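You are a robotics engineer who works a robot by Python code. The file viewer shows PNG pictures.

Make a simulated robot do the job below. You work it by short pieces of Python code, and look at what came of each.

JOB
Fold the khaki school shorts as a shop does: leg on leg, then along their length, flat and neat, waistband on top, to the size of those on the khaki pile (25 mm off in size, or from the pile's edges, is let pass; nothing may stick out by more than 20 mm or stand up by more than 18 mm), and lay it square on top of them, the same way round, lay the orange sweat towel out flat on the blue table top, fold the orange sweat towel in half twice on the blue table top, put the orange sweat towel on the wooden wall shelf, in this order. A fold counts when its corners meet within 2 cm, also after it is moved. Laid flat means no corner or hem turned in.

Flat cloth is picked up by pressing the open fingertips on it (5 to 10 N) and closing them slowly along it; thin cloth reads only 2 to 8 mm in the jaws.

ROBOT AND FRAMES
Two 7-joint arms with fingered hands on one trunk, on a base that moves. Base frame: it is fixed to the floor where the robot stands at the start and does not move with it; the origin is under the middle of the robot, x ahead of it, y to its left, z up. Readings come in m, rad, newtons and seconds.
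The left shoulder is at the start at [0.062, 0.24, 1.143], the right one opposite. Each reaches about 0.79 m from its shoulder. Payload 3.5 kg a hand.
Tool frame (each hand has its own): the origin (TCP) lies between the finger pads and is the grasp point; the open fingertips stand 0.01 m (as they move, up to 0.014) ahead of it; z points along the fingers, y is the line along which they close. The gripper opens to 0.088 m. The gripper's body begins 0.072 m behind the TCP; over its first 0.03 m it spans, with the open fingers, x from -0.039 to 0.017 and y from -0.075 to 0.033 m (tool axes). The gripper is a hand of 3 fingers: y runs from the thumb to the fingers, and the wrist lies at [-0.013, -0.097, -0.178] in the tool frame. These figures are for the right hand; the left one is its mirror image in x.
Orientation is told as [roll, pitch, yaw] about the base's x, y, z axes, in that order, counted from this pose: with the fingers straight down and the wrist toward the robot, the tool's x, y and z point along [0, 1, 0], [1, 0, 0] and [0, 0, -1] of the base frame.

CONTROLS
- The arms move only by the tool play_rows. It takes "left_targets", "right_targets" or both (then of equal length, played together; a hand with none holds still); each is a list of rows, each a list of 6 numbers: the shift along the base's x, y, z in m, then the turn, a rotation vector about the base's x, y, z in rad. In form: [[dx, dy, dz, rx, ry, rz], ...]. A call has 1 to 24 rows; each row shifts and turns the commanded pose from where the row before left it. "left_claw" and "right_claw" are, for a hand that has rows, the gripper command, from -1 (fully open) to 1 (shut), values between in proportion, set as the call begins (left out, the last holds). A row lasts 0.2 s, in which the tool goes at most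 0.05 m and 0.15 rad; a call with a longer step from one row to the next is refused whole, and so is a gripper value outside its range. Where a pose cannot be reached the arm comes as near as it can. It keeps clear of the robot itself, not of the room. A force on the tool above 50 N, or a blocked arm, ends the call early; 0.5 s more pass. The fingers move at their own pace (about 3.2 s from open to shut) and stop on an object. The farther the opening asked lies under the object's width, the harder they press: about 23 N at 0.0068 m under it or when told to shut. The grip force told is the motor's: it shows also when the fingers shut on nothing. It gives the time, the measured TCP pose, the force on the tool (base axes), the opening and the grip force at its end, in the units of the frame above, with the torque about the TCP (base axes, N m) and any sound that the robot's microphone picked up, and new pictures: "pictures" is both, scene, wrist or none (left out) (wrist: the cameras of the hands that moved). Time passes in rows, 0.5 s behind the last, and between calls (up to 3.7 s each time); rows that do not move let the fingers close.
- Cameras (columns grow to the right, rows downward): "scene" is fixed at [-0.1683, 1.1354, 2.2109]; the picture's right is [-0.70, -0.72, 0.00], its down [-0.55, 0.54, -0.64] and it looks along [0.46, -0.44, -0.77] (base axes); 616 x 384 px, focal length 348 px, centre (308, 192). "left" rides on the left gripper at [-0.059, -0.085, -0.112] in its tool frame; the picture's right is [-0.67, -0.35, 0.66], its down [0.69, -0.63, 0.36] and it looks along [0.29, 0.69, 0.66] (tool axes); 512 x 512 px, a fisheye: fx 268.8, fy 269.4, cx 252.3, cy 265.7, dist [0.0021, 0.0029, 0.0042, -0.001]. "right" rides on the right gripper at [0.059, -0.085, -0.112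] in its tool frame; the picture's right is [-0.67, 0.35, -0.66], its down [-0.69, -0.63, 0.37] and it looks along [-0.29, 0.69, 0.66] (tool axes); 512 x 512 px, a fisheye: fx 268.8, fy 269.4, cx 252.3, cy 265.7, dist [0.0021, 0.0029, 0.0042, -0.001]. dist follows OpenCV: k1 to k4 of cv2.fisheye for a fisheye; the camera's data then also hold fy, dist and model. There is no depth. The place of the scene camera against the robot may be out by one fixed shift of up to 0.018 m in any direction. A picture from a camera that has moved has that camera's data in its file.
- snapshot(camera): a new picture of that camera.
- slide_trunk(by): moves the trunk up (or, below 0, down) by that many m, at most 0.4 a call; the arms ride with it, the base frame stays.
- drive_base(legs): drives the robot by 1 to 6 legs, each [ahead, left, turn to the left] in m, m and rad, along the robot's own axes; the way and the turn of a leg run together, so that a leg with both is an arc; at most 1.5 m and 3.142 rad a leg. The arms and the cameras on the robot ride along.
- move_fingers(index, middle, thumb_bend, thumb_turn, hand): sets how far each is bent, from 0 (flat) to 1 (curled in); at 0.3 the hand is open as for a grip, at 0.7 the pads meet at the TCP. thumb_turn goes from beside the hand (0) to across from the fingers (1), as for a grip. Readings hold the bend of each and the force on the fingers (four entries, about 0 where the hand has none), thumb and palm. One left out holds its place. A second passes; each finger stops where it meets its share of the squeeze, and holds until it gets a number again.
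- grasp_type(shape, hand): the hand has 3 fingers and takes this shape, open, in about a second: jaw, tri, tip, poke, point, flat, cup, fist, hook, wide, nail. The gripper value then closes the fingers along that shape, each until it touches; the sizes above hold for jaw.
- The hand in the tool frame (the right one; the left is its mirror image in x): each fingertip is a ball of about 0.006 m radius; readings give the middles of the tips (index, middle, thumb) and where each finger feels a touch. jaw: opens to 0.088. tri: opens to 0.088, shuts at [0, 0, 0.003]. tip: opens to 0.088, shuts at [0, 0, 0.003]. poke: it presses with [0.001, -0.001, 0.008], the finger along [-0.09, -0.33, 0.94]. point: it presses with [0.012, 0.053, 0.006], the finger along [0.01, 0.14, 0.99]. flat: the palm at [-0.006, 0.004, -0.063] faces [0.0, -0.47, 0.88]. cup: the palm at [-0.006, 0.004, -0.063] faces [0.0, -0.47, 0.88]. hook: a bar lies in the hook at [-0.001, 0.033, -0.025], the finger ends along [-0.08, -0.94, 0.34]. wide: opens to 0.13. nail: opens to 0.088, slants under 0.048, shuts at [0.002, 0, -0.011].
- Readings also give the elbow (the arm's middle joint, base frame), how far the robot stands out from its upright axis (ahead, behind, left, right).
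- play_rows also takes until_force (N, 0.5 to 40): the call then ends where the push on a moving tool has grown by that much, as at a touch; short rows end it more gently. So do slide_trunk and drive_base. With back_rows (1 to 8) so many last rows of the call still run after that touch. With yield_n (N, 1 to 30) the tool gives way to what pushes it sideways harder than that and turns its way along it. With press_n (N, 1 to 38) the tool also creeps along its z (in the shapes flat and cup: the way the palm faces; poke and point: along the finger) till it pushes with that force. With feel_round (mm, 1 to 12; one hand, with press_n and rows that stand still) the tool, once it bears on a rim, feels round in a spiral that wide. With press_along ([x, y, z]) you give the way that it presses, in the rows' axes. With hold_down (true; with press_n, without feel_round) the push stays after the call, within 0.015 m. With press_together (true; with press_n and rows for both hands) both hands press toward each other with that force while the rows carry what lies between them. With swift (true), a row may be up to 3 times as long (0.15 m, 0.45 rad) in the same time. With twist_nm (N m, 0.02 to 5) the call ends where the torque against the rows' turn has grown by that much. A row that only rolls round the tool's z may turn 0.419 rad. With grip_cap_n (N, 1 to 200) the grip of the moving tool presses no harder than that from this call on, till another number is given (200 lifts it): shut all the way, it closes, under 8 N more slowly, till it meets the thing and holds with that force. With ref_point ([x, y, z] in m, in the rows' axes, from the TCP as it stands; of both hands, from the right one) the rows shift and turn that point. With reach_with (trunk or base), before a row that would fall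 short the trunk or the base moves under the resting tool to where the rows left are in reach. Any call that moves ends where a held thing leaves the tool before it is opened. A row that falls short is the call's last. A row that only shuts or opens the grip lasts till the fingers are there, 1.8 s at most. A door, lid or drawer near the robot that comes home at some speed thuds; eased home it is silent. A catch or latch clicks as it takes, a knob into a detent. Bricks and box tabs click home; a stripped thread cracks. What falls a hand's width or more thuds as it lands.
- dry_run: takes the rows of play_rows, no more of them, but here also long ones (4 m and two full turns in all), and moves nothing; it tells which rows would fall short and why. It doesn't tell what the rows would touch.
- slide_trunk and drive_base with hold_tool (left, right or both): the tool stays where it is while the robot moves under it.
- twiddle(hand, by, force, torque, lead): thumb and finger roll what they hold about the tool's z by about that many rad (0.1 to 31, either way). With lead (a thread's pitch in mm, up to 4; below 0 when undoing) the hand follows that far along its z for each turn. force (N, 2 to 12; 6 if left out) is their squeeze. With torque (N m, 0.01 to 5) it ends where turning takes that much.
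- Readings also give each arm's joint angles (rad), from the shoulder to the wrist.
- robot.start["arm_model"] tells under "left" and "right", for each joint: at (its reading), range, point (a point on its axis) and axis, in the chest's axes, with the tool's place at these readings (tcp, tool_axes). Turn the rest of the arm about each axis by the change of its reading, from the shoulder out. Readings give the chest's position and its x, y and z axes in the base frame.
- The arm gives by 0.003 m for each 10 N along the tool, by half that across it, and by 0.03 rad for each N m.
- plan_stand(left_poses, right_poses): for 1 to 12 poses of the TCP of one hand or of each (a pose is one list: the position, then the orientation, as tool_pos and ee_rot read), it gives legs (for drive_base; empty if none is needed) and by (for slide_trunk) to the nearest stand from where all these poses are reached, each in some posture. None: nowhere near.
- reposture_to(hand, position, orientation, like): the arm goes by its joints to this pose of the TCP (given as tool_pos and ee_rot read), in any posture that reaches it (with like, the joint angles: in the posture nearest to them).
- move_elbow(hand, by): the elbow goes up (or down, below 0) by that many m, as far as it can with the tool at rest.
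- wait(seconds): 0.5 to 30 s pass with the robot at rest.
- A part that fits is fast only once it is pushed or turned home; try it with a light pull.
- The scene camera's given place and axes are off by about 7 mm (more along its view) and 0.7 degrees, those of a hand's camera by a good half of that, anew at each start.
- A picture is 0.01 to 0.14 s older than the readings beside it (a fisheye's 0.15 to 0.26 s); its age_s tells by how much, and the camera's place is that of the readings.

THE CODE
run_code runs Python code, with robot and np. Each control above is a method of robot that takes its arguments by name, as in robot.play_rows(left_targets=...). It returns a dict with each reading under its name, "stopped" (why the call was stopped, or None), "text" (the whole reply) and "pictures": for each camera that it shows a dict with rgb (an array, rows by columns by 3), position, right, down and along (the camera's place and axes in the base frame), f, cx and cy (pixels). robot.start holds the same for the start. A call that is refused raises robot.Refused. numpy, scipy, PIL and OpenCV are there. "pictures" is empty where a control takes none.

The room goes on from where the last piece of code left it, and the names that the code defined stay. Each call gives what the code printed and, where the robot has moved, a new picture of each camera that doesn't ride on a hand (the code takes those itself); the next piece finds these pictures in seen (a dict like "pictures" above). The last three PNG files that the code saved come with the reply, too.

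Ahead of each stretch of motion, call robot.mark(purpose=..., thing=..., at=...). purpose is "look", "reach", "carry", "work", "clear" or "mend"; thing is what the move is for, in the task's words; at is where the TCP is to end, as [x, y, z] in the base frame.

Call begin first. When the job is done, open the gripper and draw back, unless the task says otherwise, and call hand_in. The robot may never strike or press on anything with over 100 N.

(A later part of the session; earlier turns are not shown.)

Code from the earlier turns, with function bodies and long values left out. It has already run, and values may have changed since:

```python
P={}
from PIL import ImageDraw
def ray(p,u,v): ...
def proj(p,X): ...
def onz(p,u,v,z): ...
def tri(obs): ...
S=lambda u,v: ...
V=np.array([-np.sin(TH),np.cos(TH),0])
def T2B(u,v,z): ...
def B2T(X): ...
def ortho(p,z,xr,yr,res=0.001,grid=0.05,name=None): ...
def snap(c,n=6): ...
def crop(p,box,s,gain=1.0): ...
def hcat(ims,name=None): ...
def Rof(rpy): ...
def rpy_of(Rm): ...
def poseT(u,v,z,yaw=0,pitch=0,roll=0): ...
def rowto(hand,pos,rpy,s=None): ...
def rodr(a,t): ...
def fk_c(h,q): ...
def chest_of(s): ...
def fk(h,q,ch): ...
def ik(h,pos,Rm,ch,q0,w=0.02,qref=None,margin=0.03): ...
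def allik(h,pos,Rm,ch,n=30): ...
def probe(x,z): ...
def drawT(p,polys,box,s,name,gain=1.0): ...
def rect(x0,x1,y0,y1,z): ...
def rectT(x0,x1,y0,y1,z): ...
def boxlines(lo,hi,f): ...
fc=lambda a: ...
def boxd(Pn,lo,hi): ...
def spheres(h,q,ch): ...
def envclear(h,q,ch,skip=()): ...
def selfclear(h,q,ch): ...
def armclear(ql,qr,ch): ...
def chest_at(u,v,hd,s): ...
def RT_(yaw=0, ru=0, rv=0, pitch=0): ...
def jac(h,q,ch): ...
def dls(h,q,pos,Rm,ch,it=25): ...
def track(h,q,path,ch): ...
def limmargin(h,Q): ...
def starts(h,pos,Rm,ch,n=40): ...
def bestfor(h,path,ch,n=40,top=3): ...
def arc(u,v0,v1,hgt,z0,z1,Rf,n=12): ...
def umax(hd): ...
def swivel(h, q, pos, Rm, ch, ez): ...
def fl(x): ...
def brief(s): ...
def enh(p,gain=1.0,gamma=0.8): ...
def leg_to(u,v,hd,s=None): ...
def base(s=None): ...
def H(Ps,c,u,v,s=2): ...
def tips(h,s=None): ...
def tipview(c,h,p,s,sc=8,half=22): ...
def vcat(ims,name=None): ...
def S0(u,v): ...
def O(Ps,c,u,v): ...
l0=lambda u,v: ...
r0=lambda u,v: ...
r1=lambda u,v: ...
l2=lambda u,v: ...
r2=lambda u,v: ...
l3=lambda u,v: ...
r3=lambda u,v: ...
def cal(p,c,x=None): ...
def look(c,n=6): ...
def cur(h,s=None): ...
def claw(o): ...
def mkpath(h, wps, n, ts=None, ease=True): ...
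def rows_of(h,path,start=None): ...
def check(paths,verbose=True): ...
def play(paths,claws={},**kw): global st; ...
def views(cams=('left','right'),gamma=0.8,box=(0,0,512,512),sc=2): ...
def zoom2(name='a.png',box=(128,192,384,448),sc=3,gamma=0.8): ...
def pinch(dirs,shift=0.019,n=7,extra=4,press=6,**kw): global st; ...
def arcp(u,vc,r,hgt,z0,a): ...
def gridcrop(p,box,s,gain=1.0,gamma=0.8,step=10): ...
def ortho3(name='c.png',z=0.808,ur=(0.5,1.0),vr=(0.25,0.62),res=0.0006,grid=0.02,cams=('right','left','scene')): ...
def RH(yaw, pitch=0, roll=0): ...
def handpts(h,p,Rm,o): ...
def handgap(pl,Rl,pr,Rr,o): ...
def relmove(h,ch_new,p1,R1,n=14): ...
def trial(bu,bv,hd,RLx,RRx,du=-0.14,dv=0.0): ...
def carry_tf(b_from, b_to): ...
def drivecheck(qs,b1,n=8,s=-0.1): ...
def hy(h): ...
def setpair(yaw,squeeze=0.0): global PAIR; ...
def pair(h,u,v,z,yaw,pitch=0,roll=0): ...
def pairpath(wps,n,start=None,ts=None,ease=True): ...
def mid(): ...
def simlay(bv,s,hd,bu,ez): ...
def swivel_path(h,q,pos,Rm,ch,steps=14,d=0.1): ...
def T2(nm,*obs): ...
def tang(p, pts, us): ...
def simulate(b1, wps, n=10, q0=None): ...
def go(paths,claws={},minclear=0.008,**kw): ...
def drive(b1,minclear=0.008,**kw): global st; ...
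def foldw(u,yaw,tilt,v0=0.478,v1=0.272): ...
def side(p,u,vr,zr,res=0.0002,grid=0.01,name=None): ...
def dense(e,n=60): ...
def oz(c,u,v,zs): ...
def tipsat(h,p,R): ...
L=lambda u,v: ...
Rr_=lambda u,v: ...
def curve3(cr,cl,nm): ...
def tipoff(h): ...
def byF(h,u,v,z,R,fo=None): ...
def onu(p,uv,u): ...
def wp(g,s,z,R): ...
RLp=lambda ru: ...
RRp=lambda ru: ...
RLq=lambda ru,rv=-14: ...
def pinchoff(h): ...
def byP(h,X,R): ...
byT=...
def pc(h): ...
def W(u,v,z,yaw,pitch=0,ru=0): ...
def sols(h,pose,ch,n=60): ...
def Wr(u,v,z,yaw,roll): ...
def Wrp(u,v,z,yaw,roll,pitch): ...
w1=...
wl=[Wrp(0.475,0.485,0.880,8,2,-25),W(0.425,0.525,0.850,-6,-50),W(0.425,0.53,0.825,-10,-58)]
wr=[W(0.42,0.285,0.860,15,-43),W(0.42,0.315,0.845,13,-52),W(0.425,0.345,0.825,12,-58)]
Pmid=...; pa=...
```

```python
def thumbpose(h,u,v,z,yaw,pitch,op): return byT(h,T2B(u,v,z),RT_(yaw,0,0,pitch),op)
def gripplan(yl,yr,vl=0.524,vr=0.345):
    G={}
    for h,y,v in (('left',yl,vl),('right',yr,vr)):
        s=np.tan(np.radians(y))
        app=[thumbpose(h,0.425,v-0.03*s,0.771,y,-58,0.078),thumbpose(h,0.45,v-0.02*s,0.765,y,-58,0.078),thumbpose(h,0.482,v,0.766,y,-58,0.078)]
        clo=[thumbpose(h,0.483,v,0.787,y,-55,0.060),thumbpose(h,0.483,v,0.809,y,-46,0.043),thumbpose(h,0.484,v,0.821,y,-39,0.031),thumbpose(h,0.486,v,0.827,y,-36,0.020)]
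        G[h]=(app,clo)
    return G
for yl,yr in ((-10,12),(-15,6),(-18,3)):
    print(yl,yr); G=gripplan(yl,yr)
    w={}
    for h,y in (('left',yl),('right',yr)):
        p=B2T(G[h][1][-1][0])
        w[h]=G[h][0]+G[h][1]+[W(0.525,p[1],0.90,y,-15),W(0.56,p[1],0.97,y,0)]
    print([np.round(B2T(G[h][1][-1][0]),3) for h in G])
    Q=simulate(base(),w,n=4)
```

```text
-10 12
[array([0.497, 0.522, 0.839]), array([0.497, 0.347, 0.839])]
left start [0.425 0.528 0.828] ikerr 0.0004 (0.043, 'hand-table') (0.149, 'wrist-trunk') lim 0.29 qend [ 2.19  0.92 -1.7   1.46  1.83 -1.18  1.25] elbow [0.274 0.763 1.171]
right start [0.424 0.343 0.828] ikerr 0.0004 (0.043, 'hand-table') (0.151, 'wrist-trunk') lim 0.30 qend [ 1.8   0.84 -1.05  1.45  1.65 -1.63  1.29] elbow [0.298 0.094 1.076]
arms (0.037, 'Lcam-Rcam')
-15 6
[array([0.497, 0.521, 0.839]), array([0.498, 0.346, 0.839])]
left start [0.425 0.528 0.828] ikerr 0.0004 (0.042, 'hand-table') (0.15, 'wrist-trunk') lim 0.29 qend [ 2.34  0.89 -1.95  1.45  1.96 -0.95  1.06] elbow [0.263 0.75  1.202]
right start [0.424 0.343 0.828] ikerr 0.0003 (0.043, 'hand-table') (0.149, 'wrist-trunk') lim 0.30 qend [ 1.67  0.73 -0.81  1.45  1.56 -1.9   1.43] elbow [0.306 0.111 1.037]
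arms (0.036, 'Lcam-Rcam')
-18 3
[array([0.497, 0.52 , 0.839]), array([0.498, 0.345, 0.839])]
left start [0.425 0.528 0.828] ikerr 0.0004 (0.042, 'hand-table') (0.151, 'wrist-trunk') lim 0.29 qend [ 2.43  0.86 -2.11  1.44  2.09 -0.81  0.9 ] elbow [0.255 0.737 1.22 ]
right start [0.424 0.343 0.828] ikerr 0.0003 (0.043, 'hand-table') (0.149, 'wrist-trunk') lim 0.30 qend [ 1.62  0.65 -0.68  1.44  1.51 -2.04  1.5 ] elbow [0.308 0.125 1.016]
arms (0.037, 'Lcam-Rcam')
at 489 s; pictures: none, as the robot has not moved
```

```python
YL,YR=-14,7
G=gripplan(YL,YR)
pa={h:mkpath(h,G[h][0],13,ts=[0.36,0.62,1.0]) for h in G}
robot.mark(purpose='reach',thing='orange sweat towel',at=fl(G['right'][0][-1][0]))
go(pa,{'left':0.078,'right':0.078})
print(np.round([B2T(t) for t in tips('left')],4)); print(np.round([B2T(t) for t in tips('right')],4))
views()
gridcrop(look('scene',8),(280,220,350,295),10).save('c.png')
```

```text
left ikerr 0.0003 (0.043, 'hand-table') (0.147, 'wrist-trunk') lim 0.28 maxstep 0.011 0.018 qend [ 1.49  0.89 -1.79  1.94 -0.17 -1.64  2.66] elbow [0.272 0.814 0.98 ]
right ikerr 0.0003 (0.043, 'hand-table') (0.148, 'wrist-trunk') lim 0.29 maxstep 0.011 0.022 qend [ 1.    0.78 -1.18  1.93 -0.36 -1.44  2.13] elbow [0.213 0.042 0.866]
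arms (0.053, 'Lcam-Rcam')
dry: ['every row is in reach']
t 491.7 stopped None
left T [0.5027 0.5185 0.8056] rot [0.002, -1.014, 0.058] F [-1.3, 0.9, 1.4] open 0.0786 grip 0.1 ff [0.0, 0.0, 0.1, 0.0, 0.0, 0.0] q [1.491, 0.895, -1.789, 1.953, -0.168, -1.648, 2.649] (0.045, 'hand-table')
right T [0.5035 0.3484 0.8051] rot [0.004, -1.016, 0.426] F [0.2, 1.5, 1.5] open 0.08 grip 0.0 ff [0.0, 0.1, 0.0, 0.0, 0.1, 0.0] q [1.007, 0.789, -1.189, 1.939, -0.365, -1.445, 2.143] (0.045, 'hand-table')
  >> left joints allow a turn about the tool's z of: [2.269, -2.094]
  >> right joints allow a turn about the tool's z of: [1.745, -2.443]
[[0.5265 0.507  0.8404]
 [0.5298 0.5208 0.8418]
 [0.4825 0.5247 0.7661]]
[[0.5296 0.3565 0.8409]
 [0.5313 0.3431 0.8416]
 [0.4819 0.3456 0.7639]]
at 492 s; pictures: scene, a.png, b.png, c.png
```

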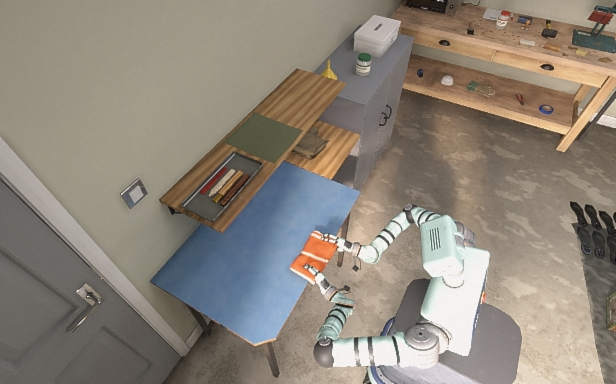

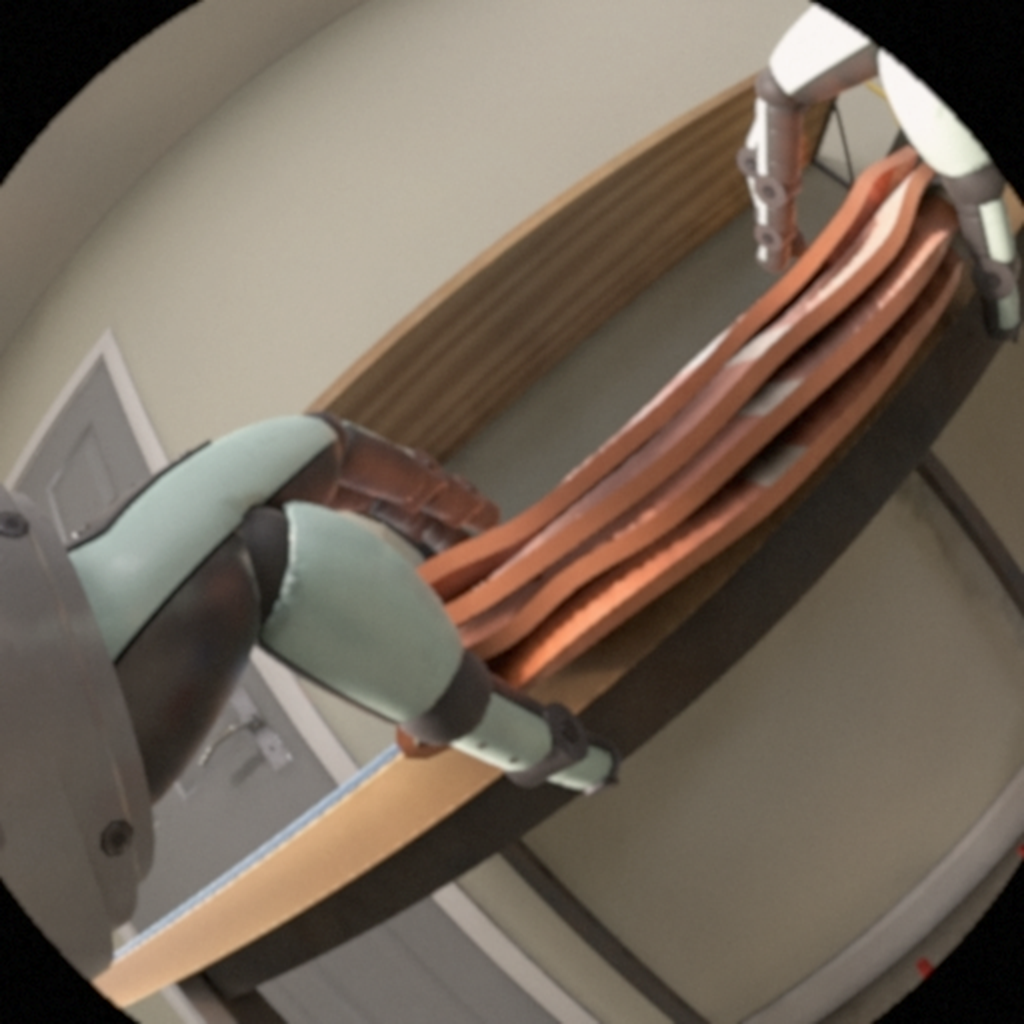

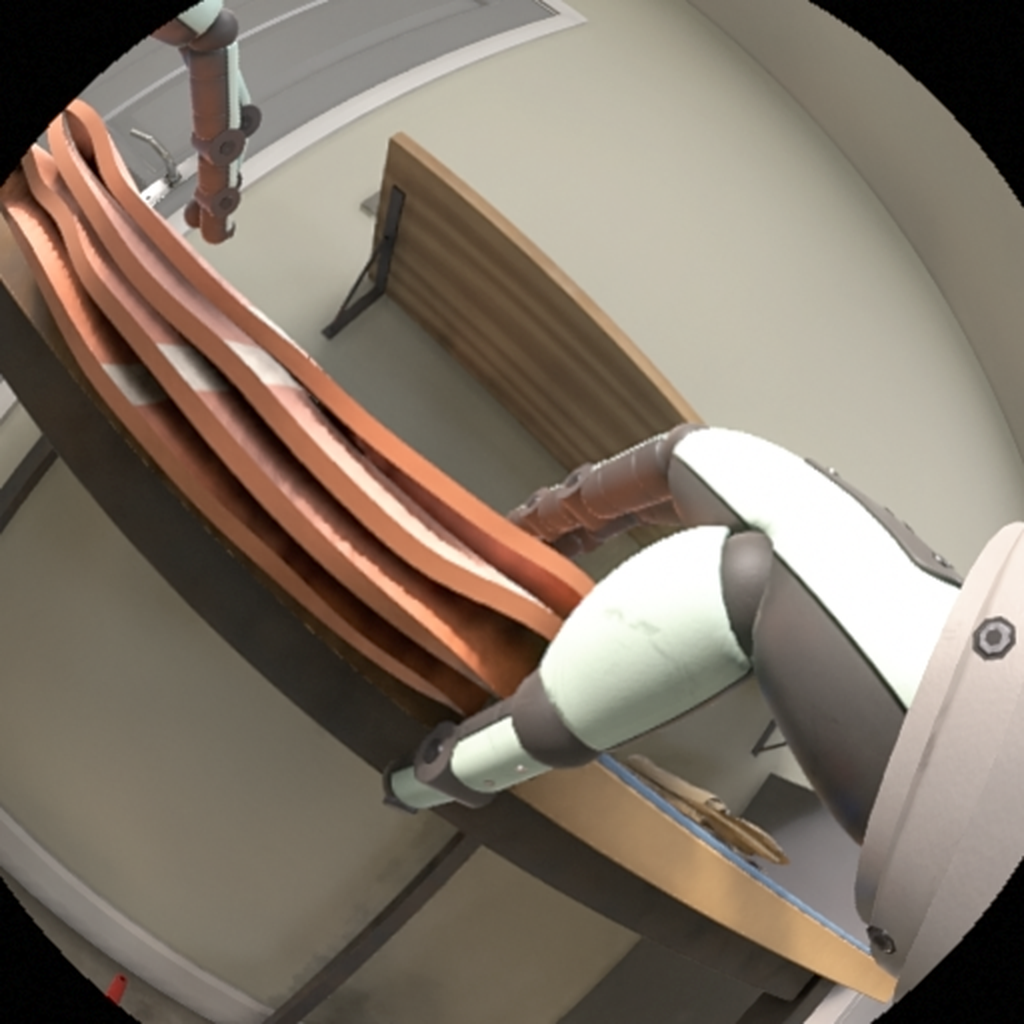

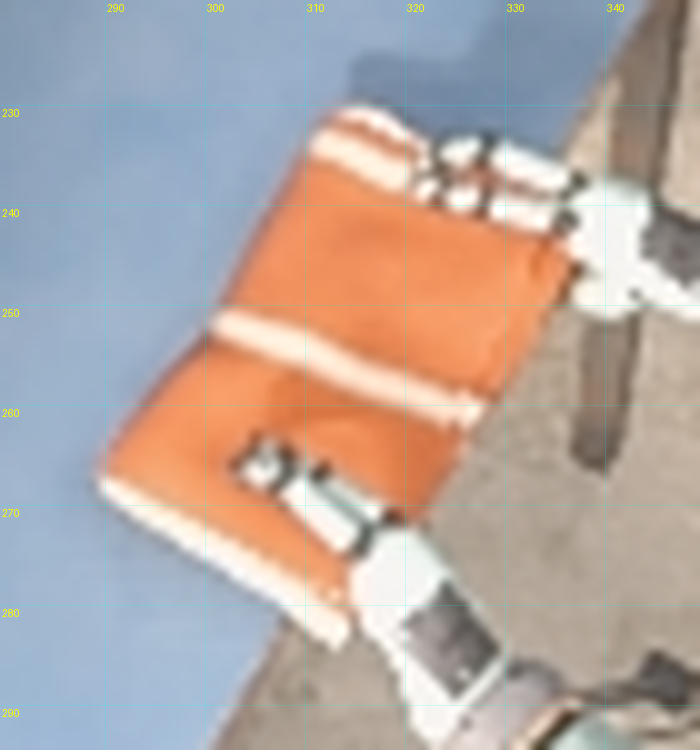

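```python
w={h:[thumbpose(h,0.482,v,0.787,y,-56,0.061),thumbpose(h,0.4825,v,0.812,y,-48,0.040)] for h,y,v in (('left',YL,0.524),('right',YR,0.345))}
pa={h:mkpath(h,w[h],8,ts=[0.48,1.0],ease=False) for h in w}
robot.mark(purpose='reach',thing='orange sweat towel',at=fl(G['right'][1][-1][0]))
go(pa,{'left':0.040,'right':0.040},grip_cap_n=12)
print(np.round([B2T(t) for t in tips('left')],4)); print(np.round([B2T(t) for t in tips('right')],4))
views()
gridcrop(look('scene',8),(280,220,350,295),10).save('c.png')
```

```text
left ikerr 0.0002 (0.046, 'hand-table') (0.195, 'upper-trunk') lim 0.36 maxstep 0.004 0.034 qend [ 1.63  0.99 -1.77  2.09  0.07 -1.52  2.51] elbow [0.272 0.826 1.025]
right ikerr 0.0003 (0.046, 'hand-table') (0.197, 'upper-trunk') lim 0.44 maxstep 0.004 0.034 qend [ 1.07  0.84 -1.1   2.07  0.01 -1.49  1.96] elbow [0.225 0.034 0.89 ]
arms (0.053, 'Lcam-Rcam')
dry: ['every row is in reach']
t 493.7 stopped None
left T [0.4975 0.5199 0.8333] rot [0.007, -0.838, 0.052] F [0.5, 1.2, 1.4] open 0.0403 grip 0.1 ff [0.0, 0.0, 0.1, 0.0, 0.0, 0.1] q [1.634, 0.986, -1.775, 2.094, 0.08, -1.531, 2.503] (0.074, 'hand-table')
right T [0.4977 0.3462 0.834 ] rot [-0.002, -0.834, 0.429] F [-1.0, 0.8, 1.1] open 0.0397 grip 0.0 ff [0.0, 0.1, 0.0, 0.0, 0.0, 0.0] q [1.061, 0.843, -1.079, 2.086, 0.012, -1.491, 1.939] (0.074, 'hand-table')
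  >> left joints allow a turn about the tool's z of: [1.396, -1.92]
  >> right joints allow a turn about the tool's z of: [1.745, -4.189]
[[0.5152 0.5106 0.8505]
 [0.5191 0.5239 0.8505]
 [0.4814 0.524  0.8123]]
[[0.5165 0.3533 0.8517]
 [0.5187 0.3395 0.8518]
 [0.4819 0.3432 0.8133]]
at 494 s; pictures: scene, a.png, b.png, c.png
```

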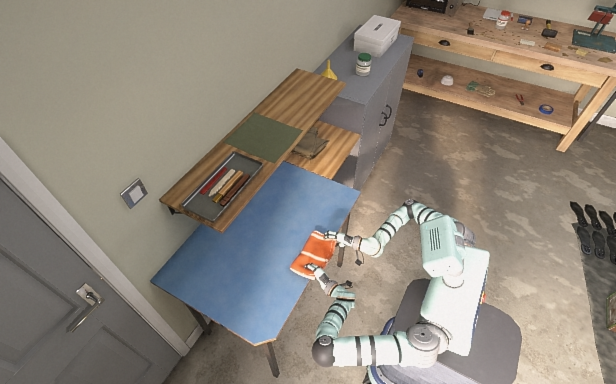

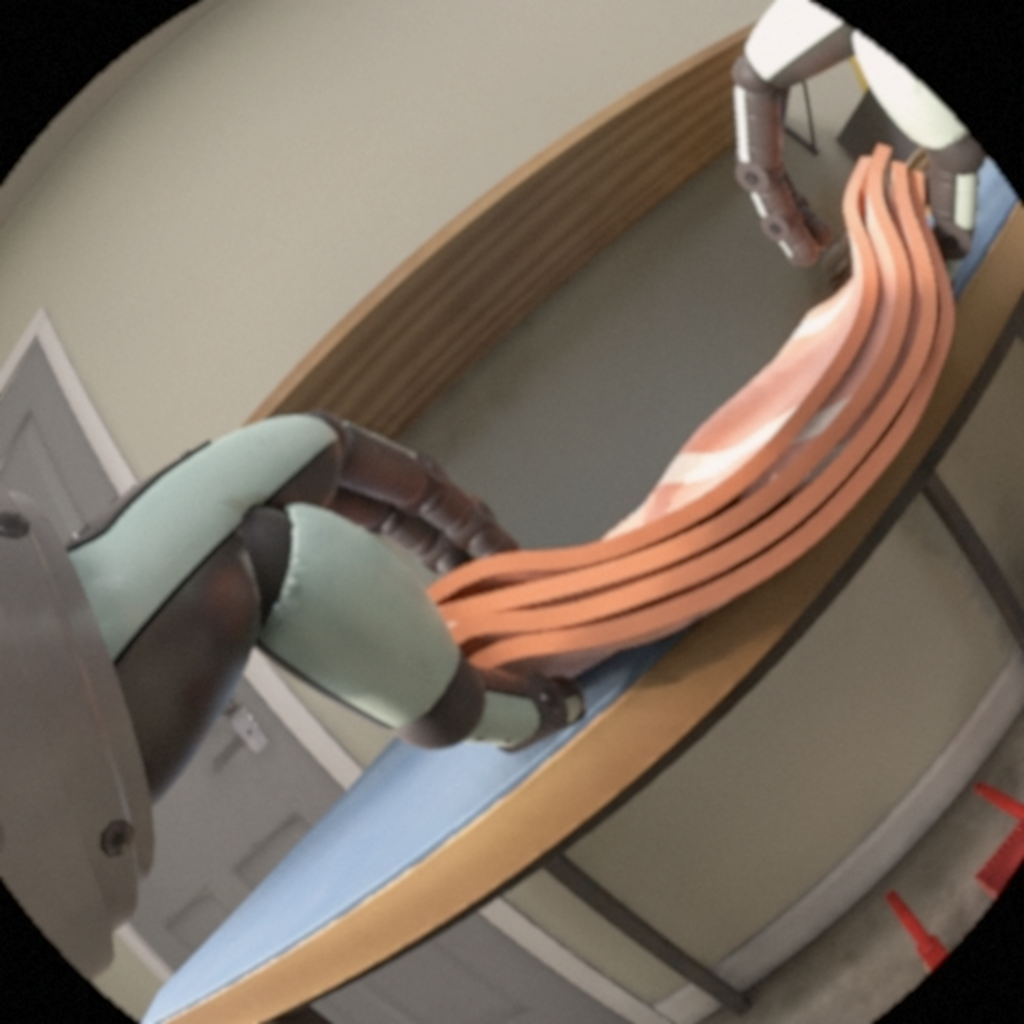

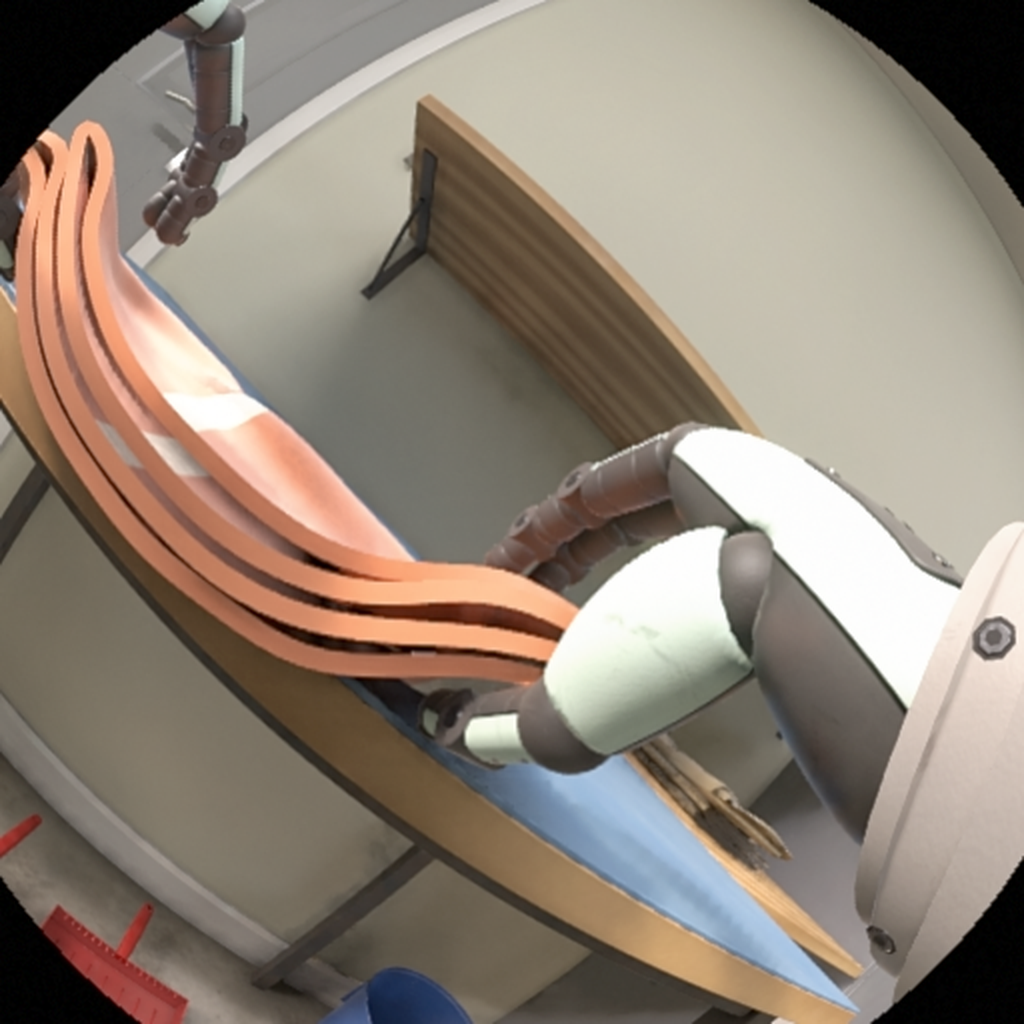

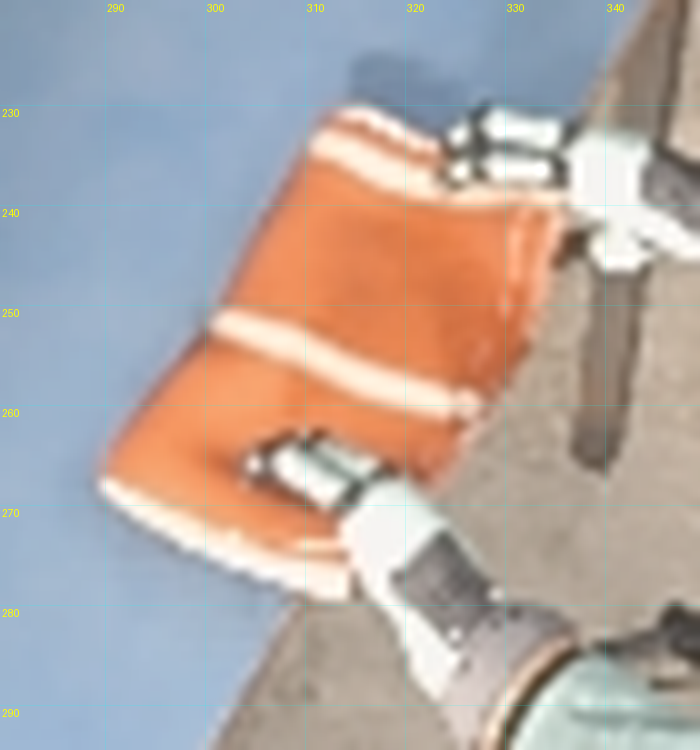

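```python
P['right']=look('right',10); P['left']=look('left',10); P['scene']=look('scene',10)
def marktips(im,p,box,s,h):
    d=ImageDraw.Draw(im)
    for t in tips(h):
        uv=proj(p,t); x=(uv[0]-box[0]+.5)*s; y=(uv[1]-box[1]+.5)*s; d.ellipse([x-4,y-4,x+4,y+4],outline='lime')
    return im
b1=(380,50,500,180); b2=(180,250,310,390)
hcat([marktips(gridcrop(P['left'],b1,7),P['left'],b1,7,'right'),marktips(gridcrop(P['right'],b2,7),P['right'],b2,7,'right')],'a.png')
b1=(0,40,120,170); b2=(190,250,320,390)
hcat([marktips(gridcrop(P['right'],b1,7),P['right'],b1,7,'left'),marktips(gridcrop(P['left'],b2,7),P['left'],b2,7,'left')],'b.png')
def onv(p,uv,v):
    A=onz(p,uv[0],uv[1],0.5); C=np.array(p['position']); t=(v-C@V)/((A-C)@V); return C+t*(A-C)
for nm,uv in [('L4',(432,78)),('L3',(441,73)),('L2',(450,81)),('L1',(458,84))]:
    print(nm,[np.round(B2T(onv(P['left'],uv,v)),3).tolist() for v in (0.32,0.33,0.34)])
```

```text
L4 [[0.485, 0.32, 0.857], [0.478, 0.33, 0.857], [0.47, 0.34, 0.856]]
L3 [[0.476, 0.32, 0.855], [0.469, 0.33, 0.854], [0.462, 0.34, 0.853]]
L2 [[0.476, 0.32, 0.846], [0.469, 0.33, 0.846], [0.461, 0.34, 0.846]]
L1 [[0.473, 0.32, 0.841], [0.466, 0.33, 0.841], [0.459, 0.34, 0.841]]
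at 494 s; pictures: a.png, b.png
```

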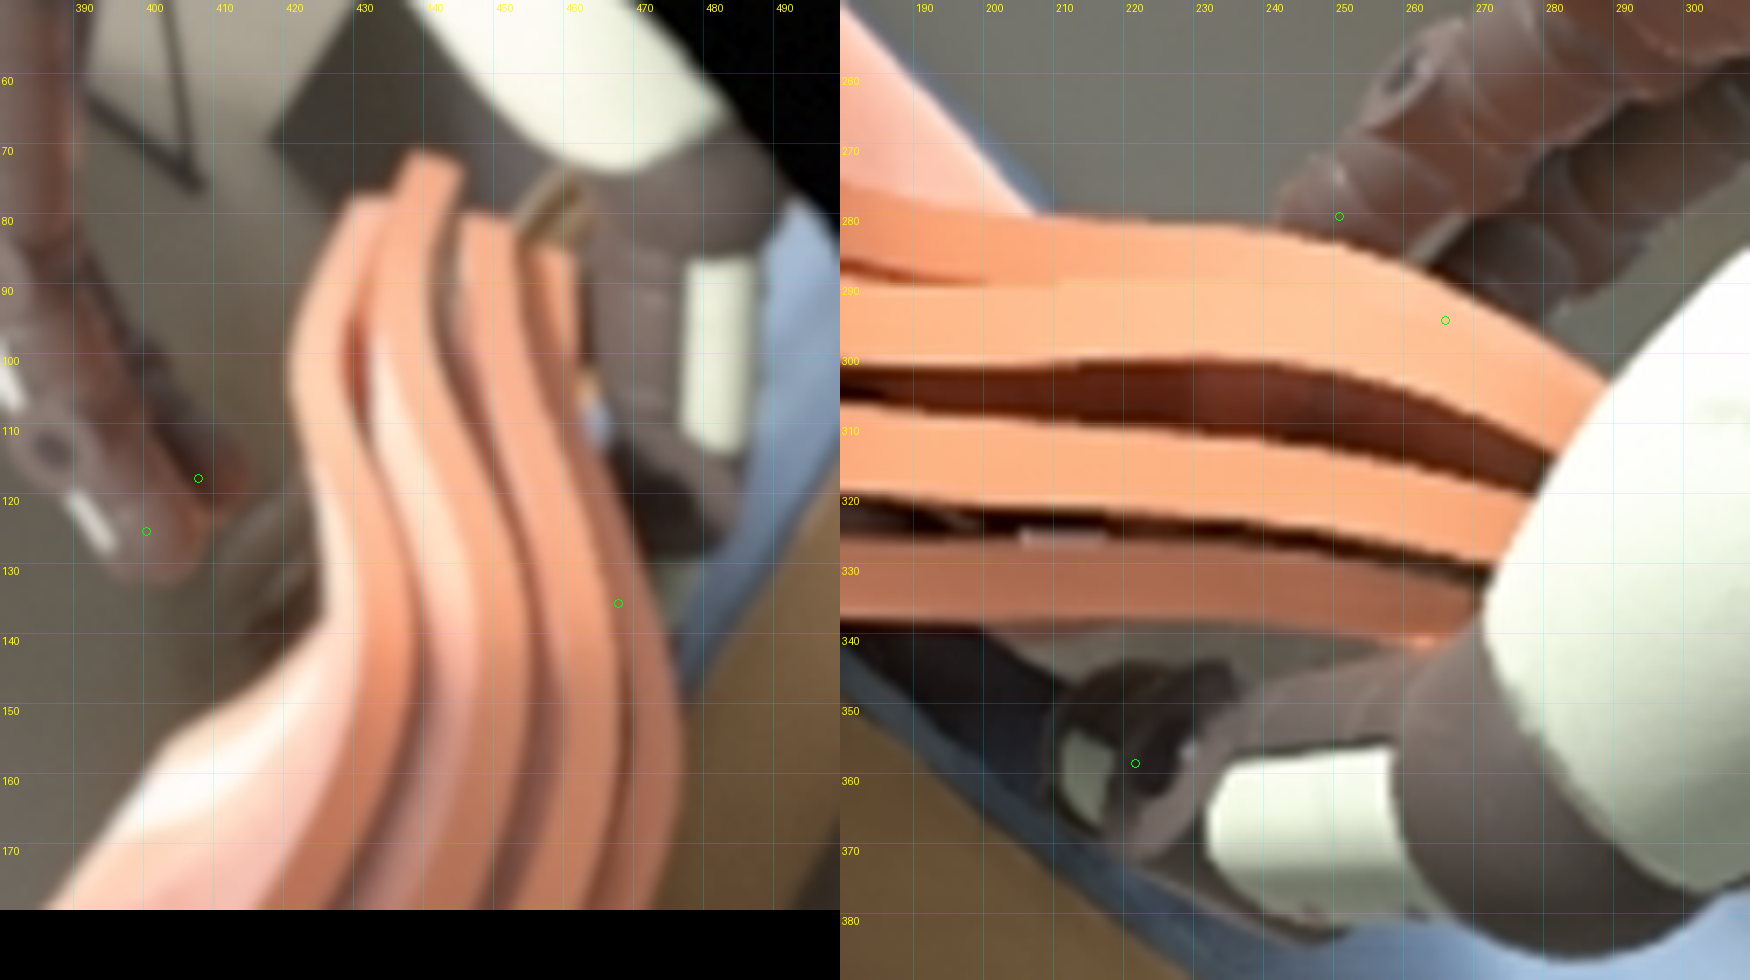

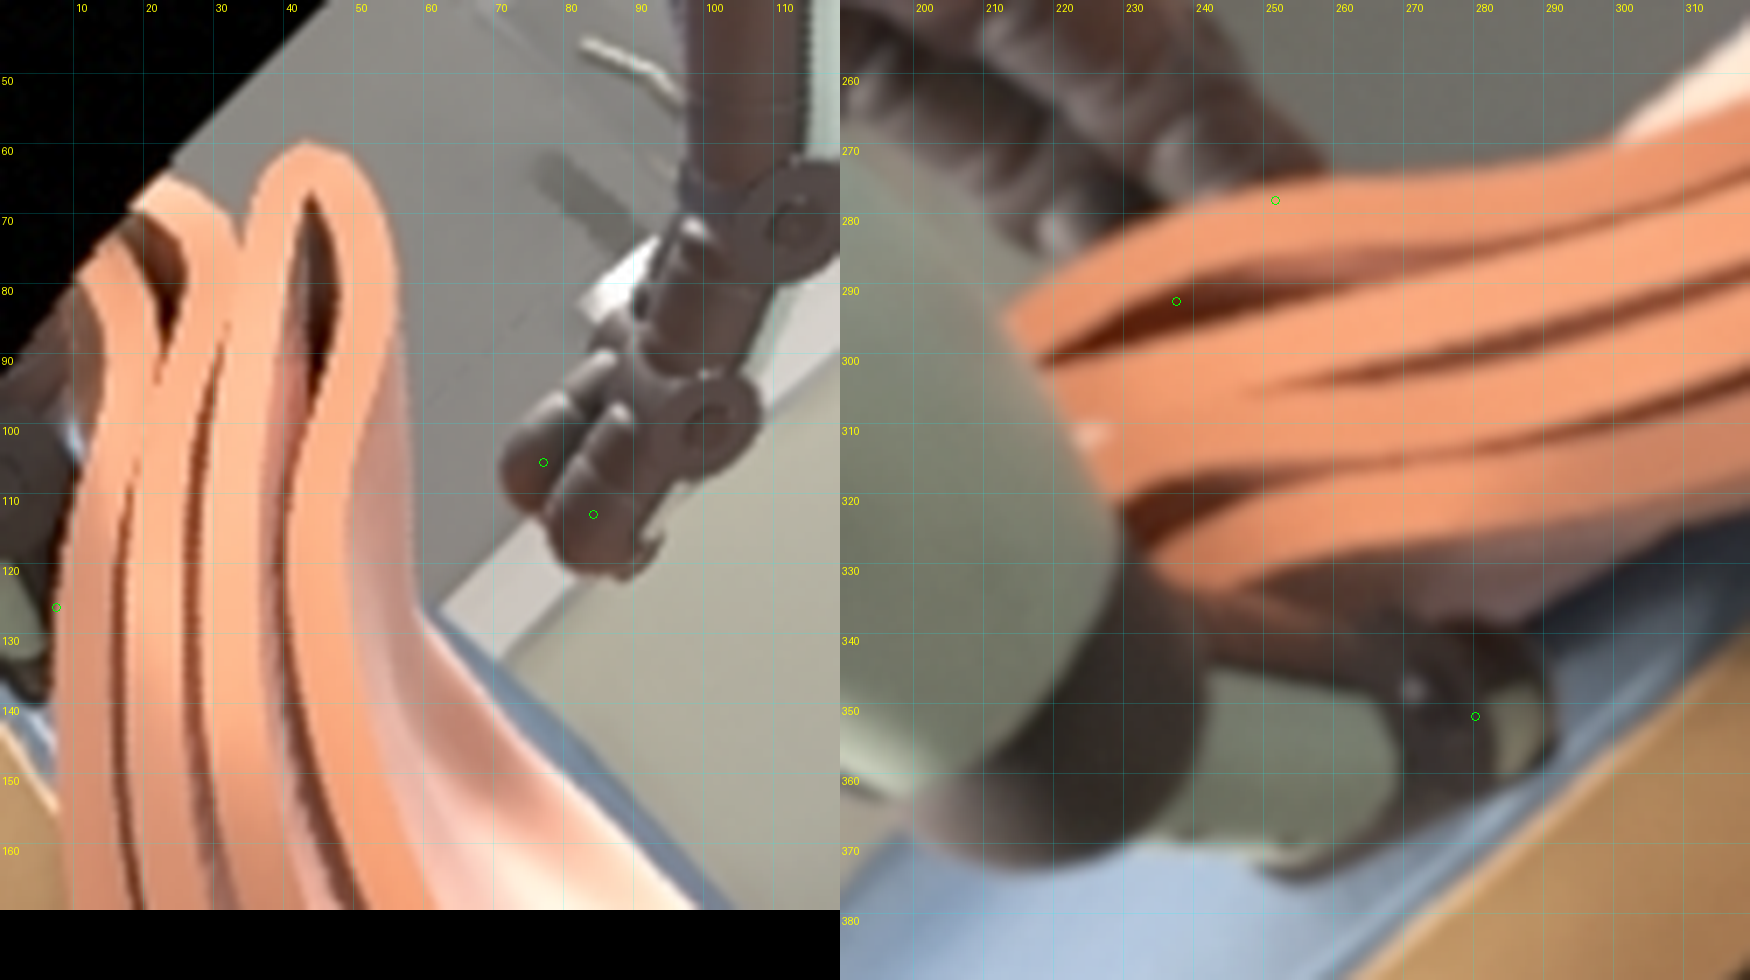

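```python
w={h:[thumbpose(h,0.487,v,0.821,y,-40,0.020)] for h,y,v in (('left',YL,0.522),('right',YR,0.347))}
pa={h:mkpath(h,w[h],5,ease=False)+[w[h][0]]*4 for h in w}
go(pa,{'left':0.0,'right':0.0},grip_cap_n=12)
print(np.round([B2T(t) for t in tips('left')],4)); print(np.round([B2T(t) for t in tips('right')],4))
views()
gridcrop(look('scene',8),(280,220,350,295),10).save('c.png')
```

```text
left ikerr 0.0003 (0.071, 'hand-table') (0.193, 'upper-trunk') lim 0.41 maxstep 0.000 0.028 qend [ 1.71  1.01 -1.78  2.1   0.24 -1.42  2.42] elbow [0.274 0.824 1.048]
right ikerr 0.0003 (0.072, 'hand-table') (0.202, 'upper-trunk') lim 0.43 maxstep 0.000 0.027 qend [ 1.11  0.84 -1.04  2.09  0.24 -1.53  1.86] elbow [0.232 0.037 0.898]
arms (0.052, 'Lcam-Rcam')
dry: ['every row is in reach']
t 495.9 stopped None
left T [0.4969 0.5193 0.8342] rot [-0.011, -0.698, 0.066] F [0.8, 0.5, 0.7] open 0.0006 grip 11.9 ff [0.1, 0.0, 0.1, 0.0, 0.0, 0.0] q [1.705, 1.012, -1.765, 2.112, 0.246, -1.421, 2.414] (0.078, 'hand-table')
right T [0.4979 0.3475 0.834 ] rot [0.004, -0.702, 0.422] F [-0.6, 2.1, 1.8] open 0.0 grip 12.0 ff [0.0, 0.1, 0.0, 0.0, 0.0, 0.0] q [1.107, 0.846, -1.042, 2.096, 0.239, -1.531, 1.876] (0.077, 'hand-table')
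  >> left_mean force: [0.51, 0.44, 0.69]
  >> right_mean force: [-0.6, 1.96, 1.65]
  >> left joints allow a turn about the tool's z of: [5.411, -1.92]
  >> right joints allow a turn about the tool's z of: [1.745, -4.189]
[[0.5019 0.5129 0.8347]
 [0.5047 0.5278 0.8339]
 [0.4868 0.5211 0.8219]]
[[0.5009 0.3532 0.8326]
 [0.5036 0.3378 0.8327]
 [0.4877 0.347  0.8187]]
at 497 s; pictures: scene, a.png, b.png, c.png
```

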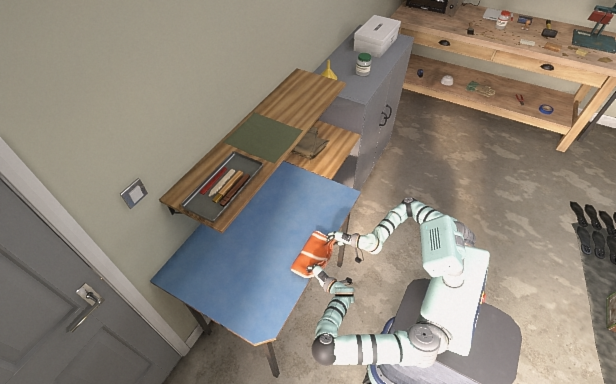

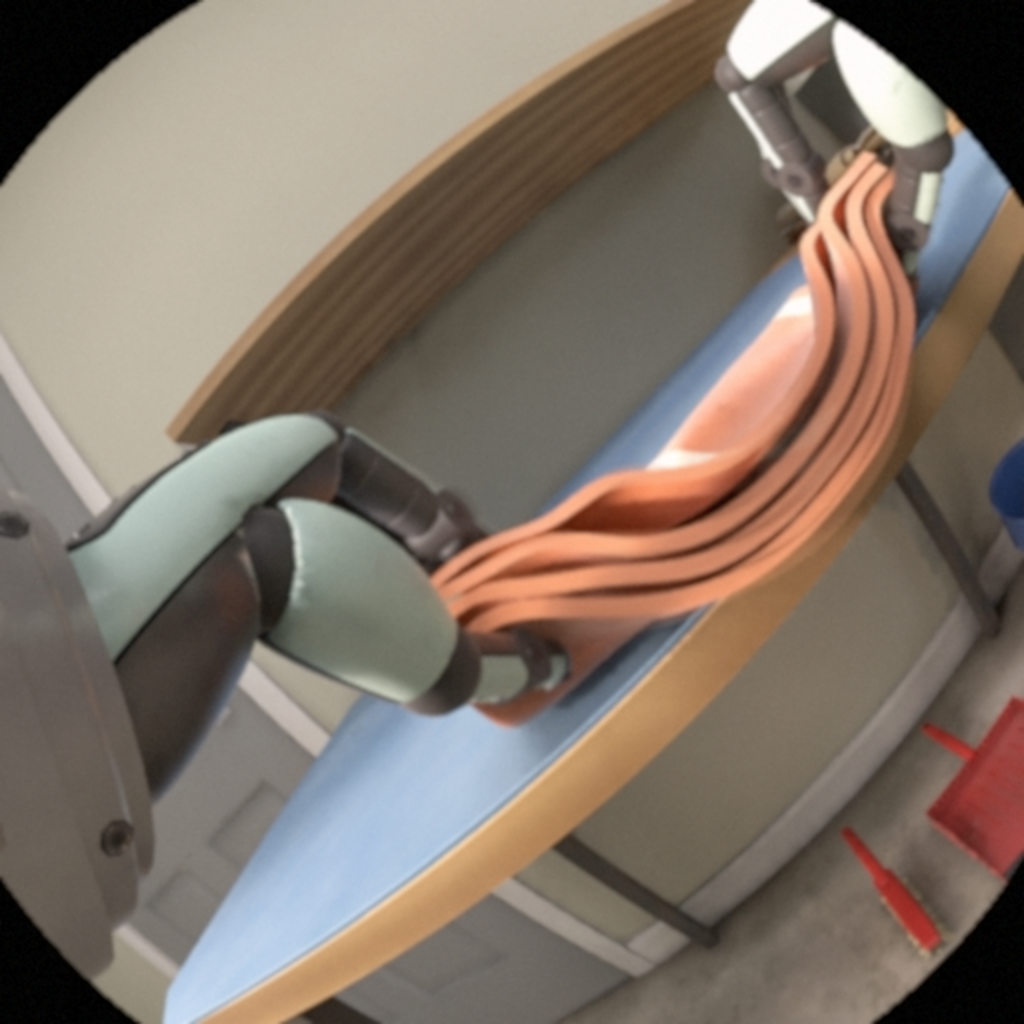

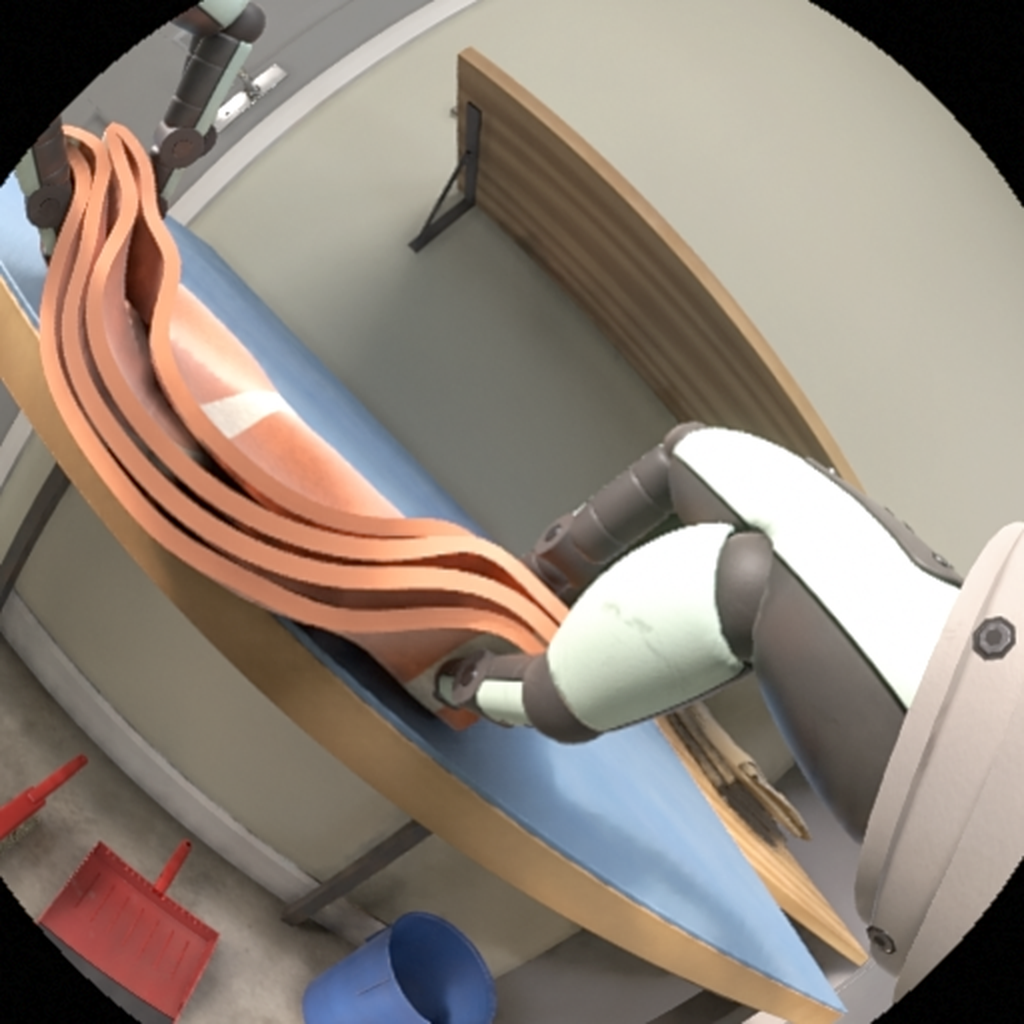

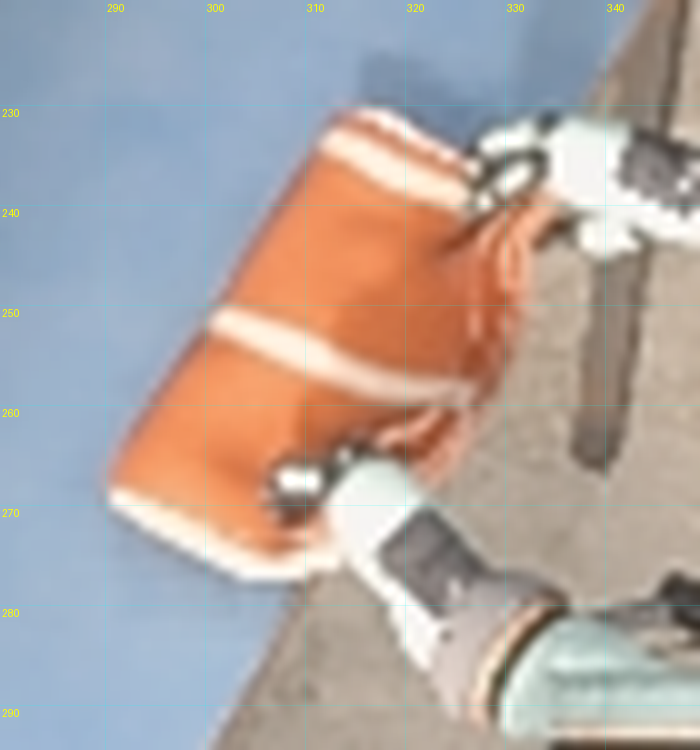

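```python
w={'left':[W(0.508,0.521,0.880,YL+1,-28),W(0.535,0.5225,0.927,YL+2,-13),W(0.550,0.5225,0.975,YL+3,-5)],
   'right':[W(0.509,0.346,0.880,YR+1,-28),W(0.535,0.3445,0.927,YR+2,-13),W(0.550,0.3445,0.975,YR+3,-5)]}
pa={h:mkpath(h,w[h],14,ts=[0.34,0.70,1.0]) for h in w}
robot.mark(purpose='carry',thing='orange sweat towel',at=fl(T2B(0.87,-0.28,1.16)))
go(pa)
print(np.round([B2T(t) for t in tips('left')],4)); print(np.round([B2T(t) for t in tips('right')],4))
views()
gridcrop(look('scene',8),(270,190,360,285),9).save('c.png')
```

```text
left ikerr 0.0000 (0.08, 'hand-table') (0.172, 'upper-trunk') lim 0.40 maxstep 0.014 0.068 qend [ 2.29  0.97 -1.82  1.6   1.71 -1.04  1.34] elbow [0.26  0.773 1.192]
right ikerr 0.0000 (0.08, 'hand-table') (0.183, 'upper-trunk') lim 0.42 maxstep 0.014 0.068 qend [ 1.66  0.82 -0.85  1.59  1.52 -1.77  1.4 ] elbow [0.298 0.086 1.041]
arms (0.042, 'Lcam-Rcam')
dry: ['every row is in reach']
t 499.8 stopped None
left T [0.5504 0.5219 0.9746] rot [0.005, -0.087, 0.105] F [-1.5, -1.7, -0.5] open 0.0 grip 11.6 ff [0.0, 0.0, 0.0, 0.0, 0.1, 0.1] q [2.281, 0.969, -1.806, 1.606, 1.709, -1.054, 1.344] (0.206, 'fing-shelf')
right T [0.5501 0.3452 0.9753] rot [-0.002, -0.086, 0.476] F [-0.8, 1.3, -1.8] open 0.0 grip 12.1 ff [0.0, 0.0, 0.0, 0.0, 0.0, 0.0] q [1.667, 0.827, -0.855, 1.599, 1.525, -1.772, 1.412] (0.206, 'fing-shelf')
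  >> left joints allow a turn about the tool's z of: [1.745, -1.745]
  >> right joints allow a turn about the tool's z of: [1.745, -1.745]
[[0.5534 0.5175 0.9712]
 [0.5554 0.5291 0.9707]
 [0.5368 0.5246 0.9697]]
[[0.5533 0.349  0.9714]
 [0.555  0.3376 0.9729]
 [0.5349 0.3435 0.9703]]
at 500 s; pictures: scene, a.png, b.png, c.png
```

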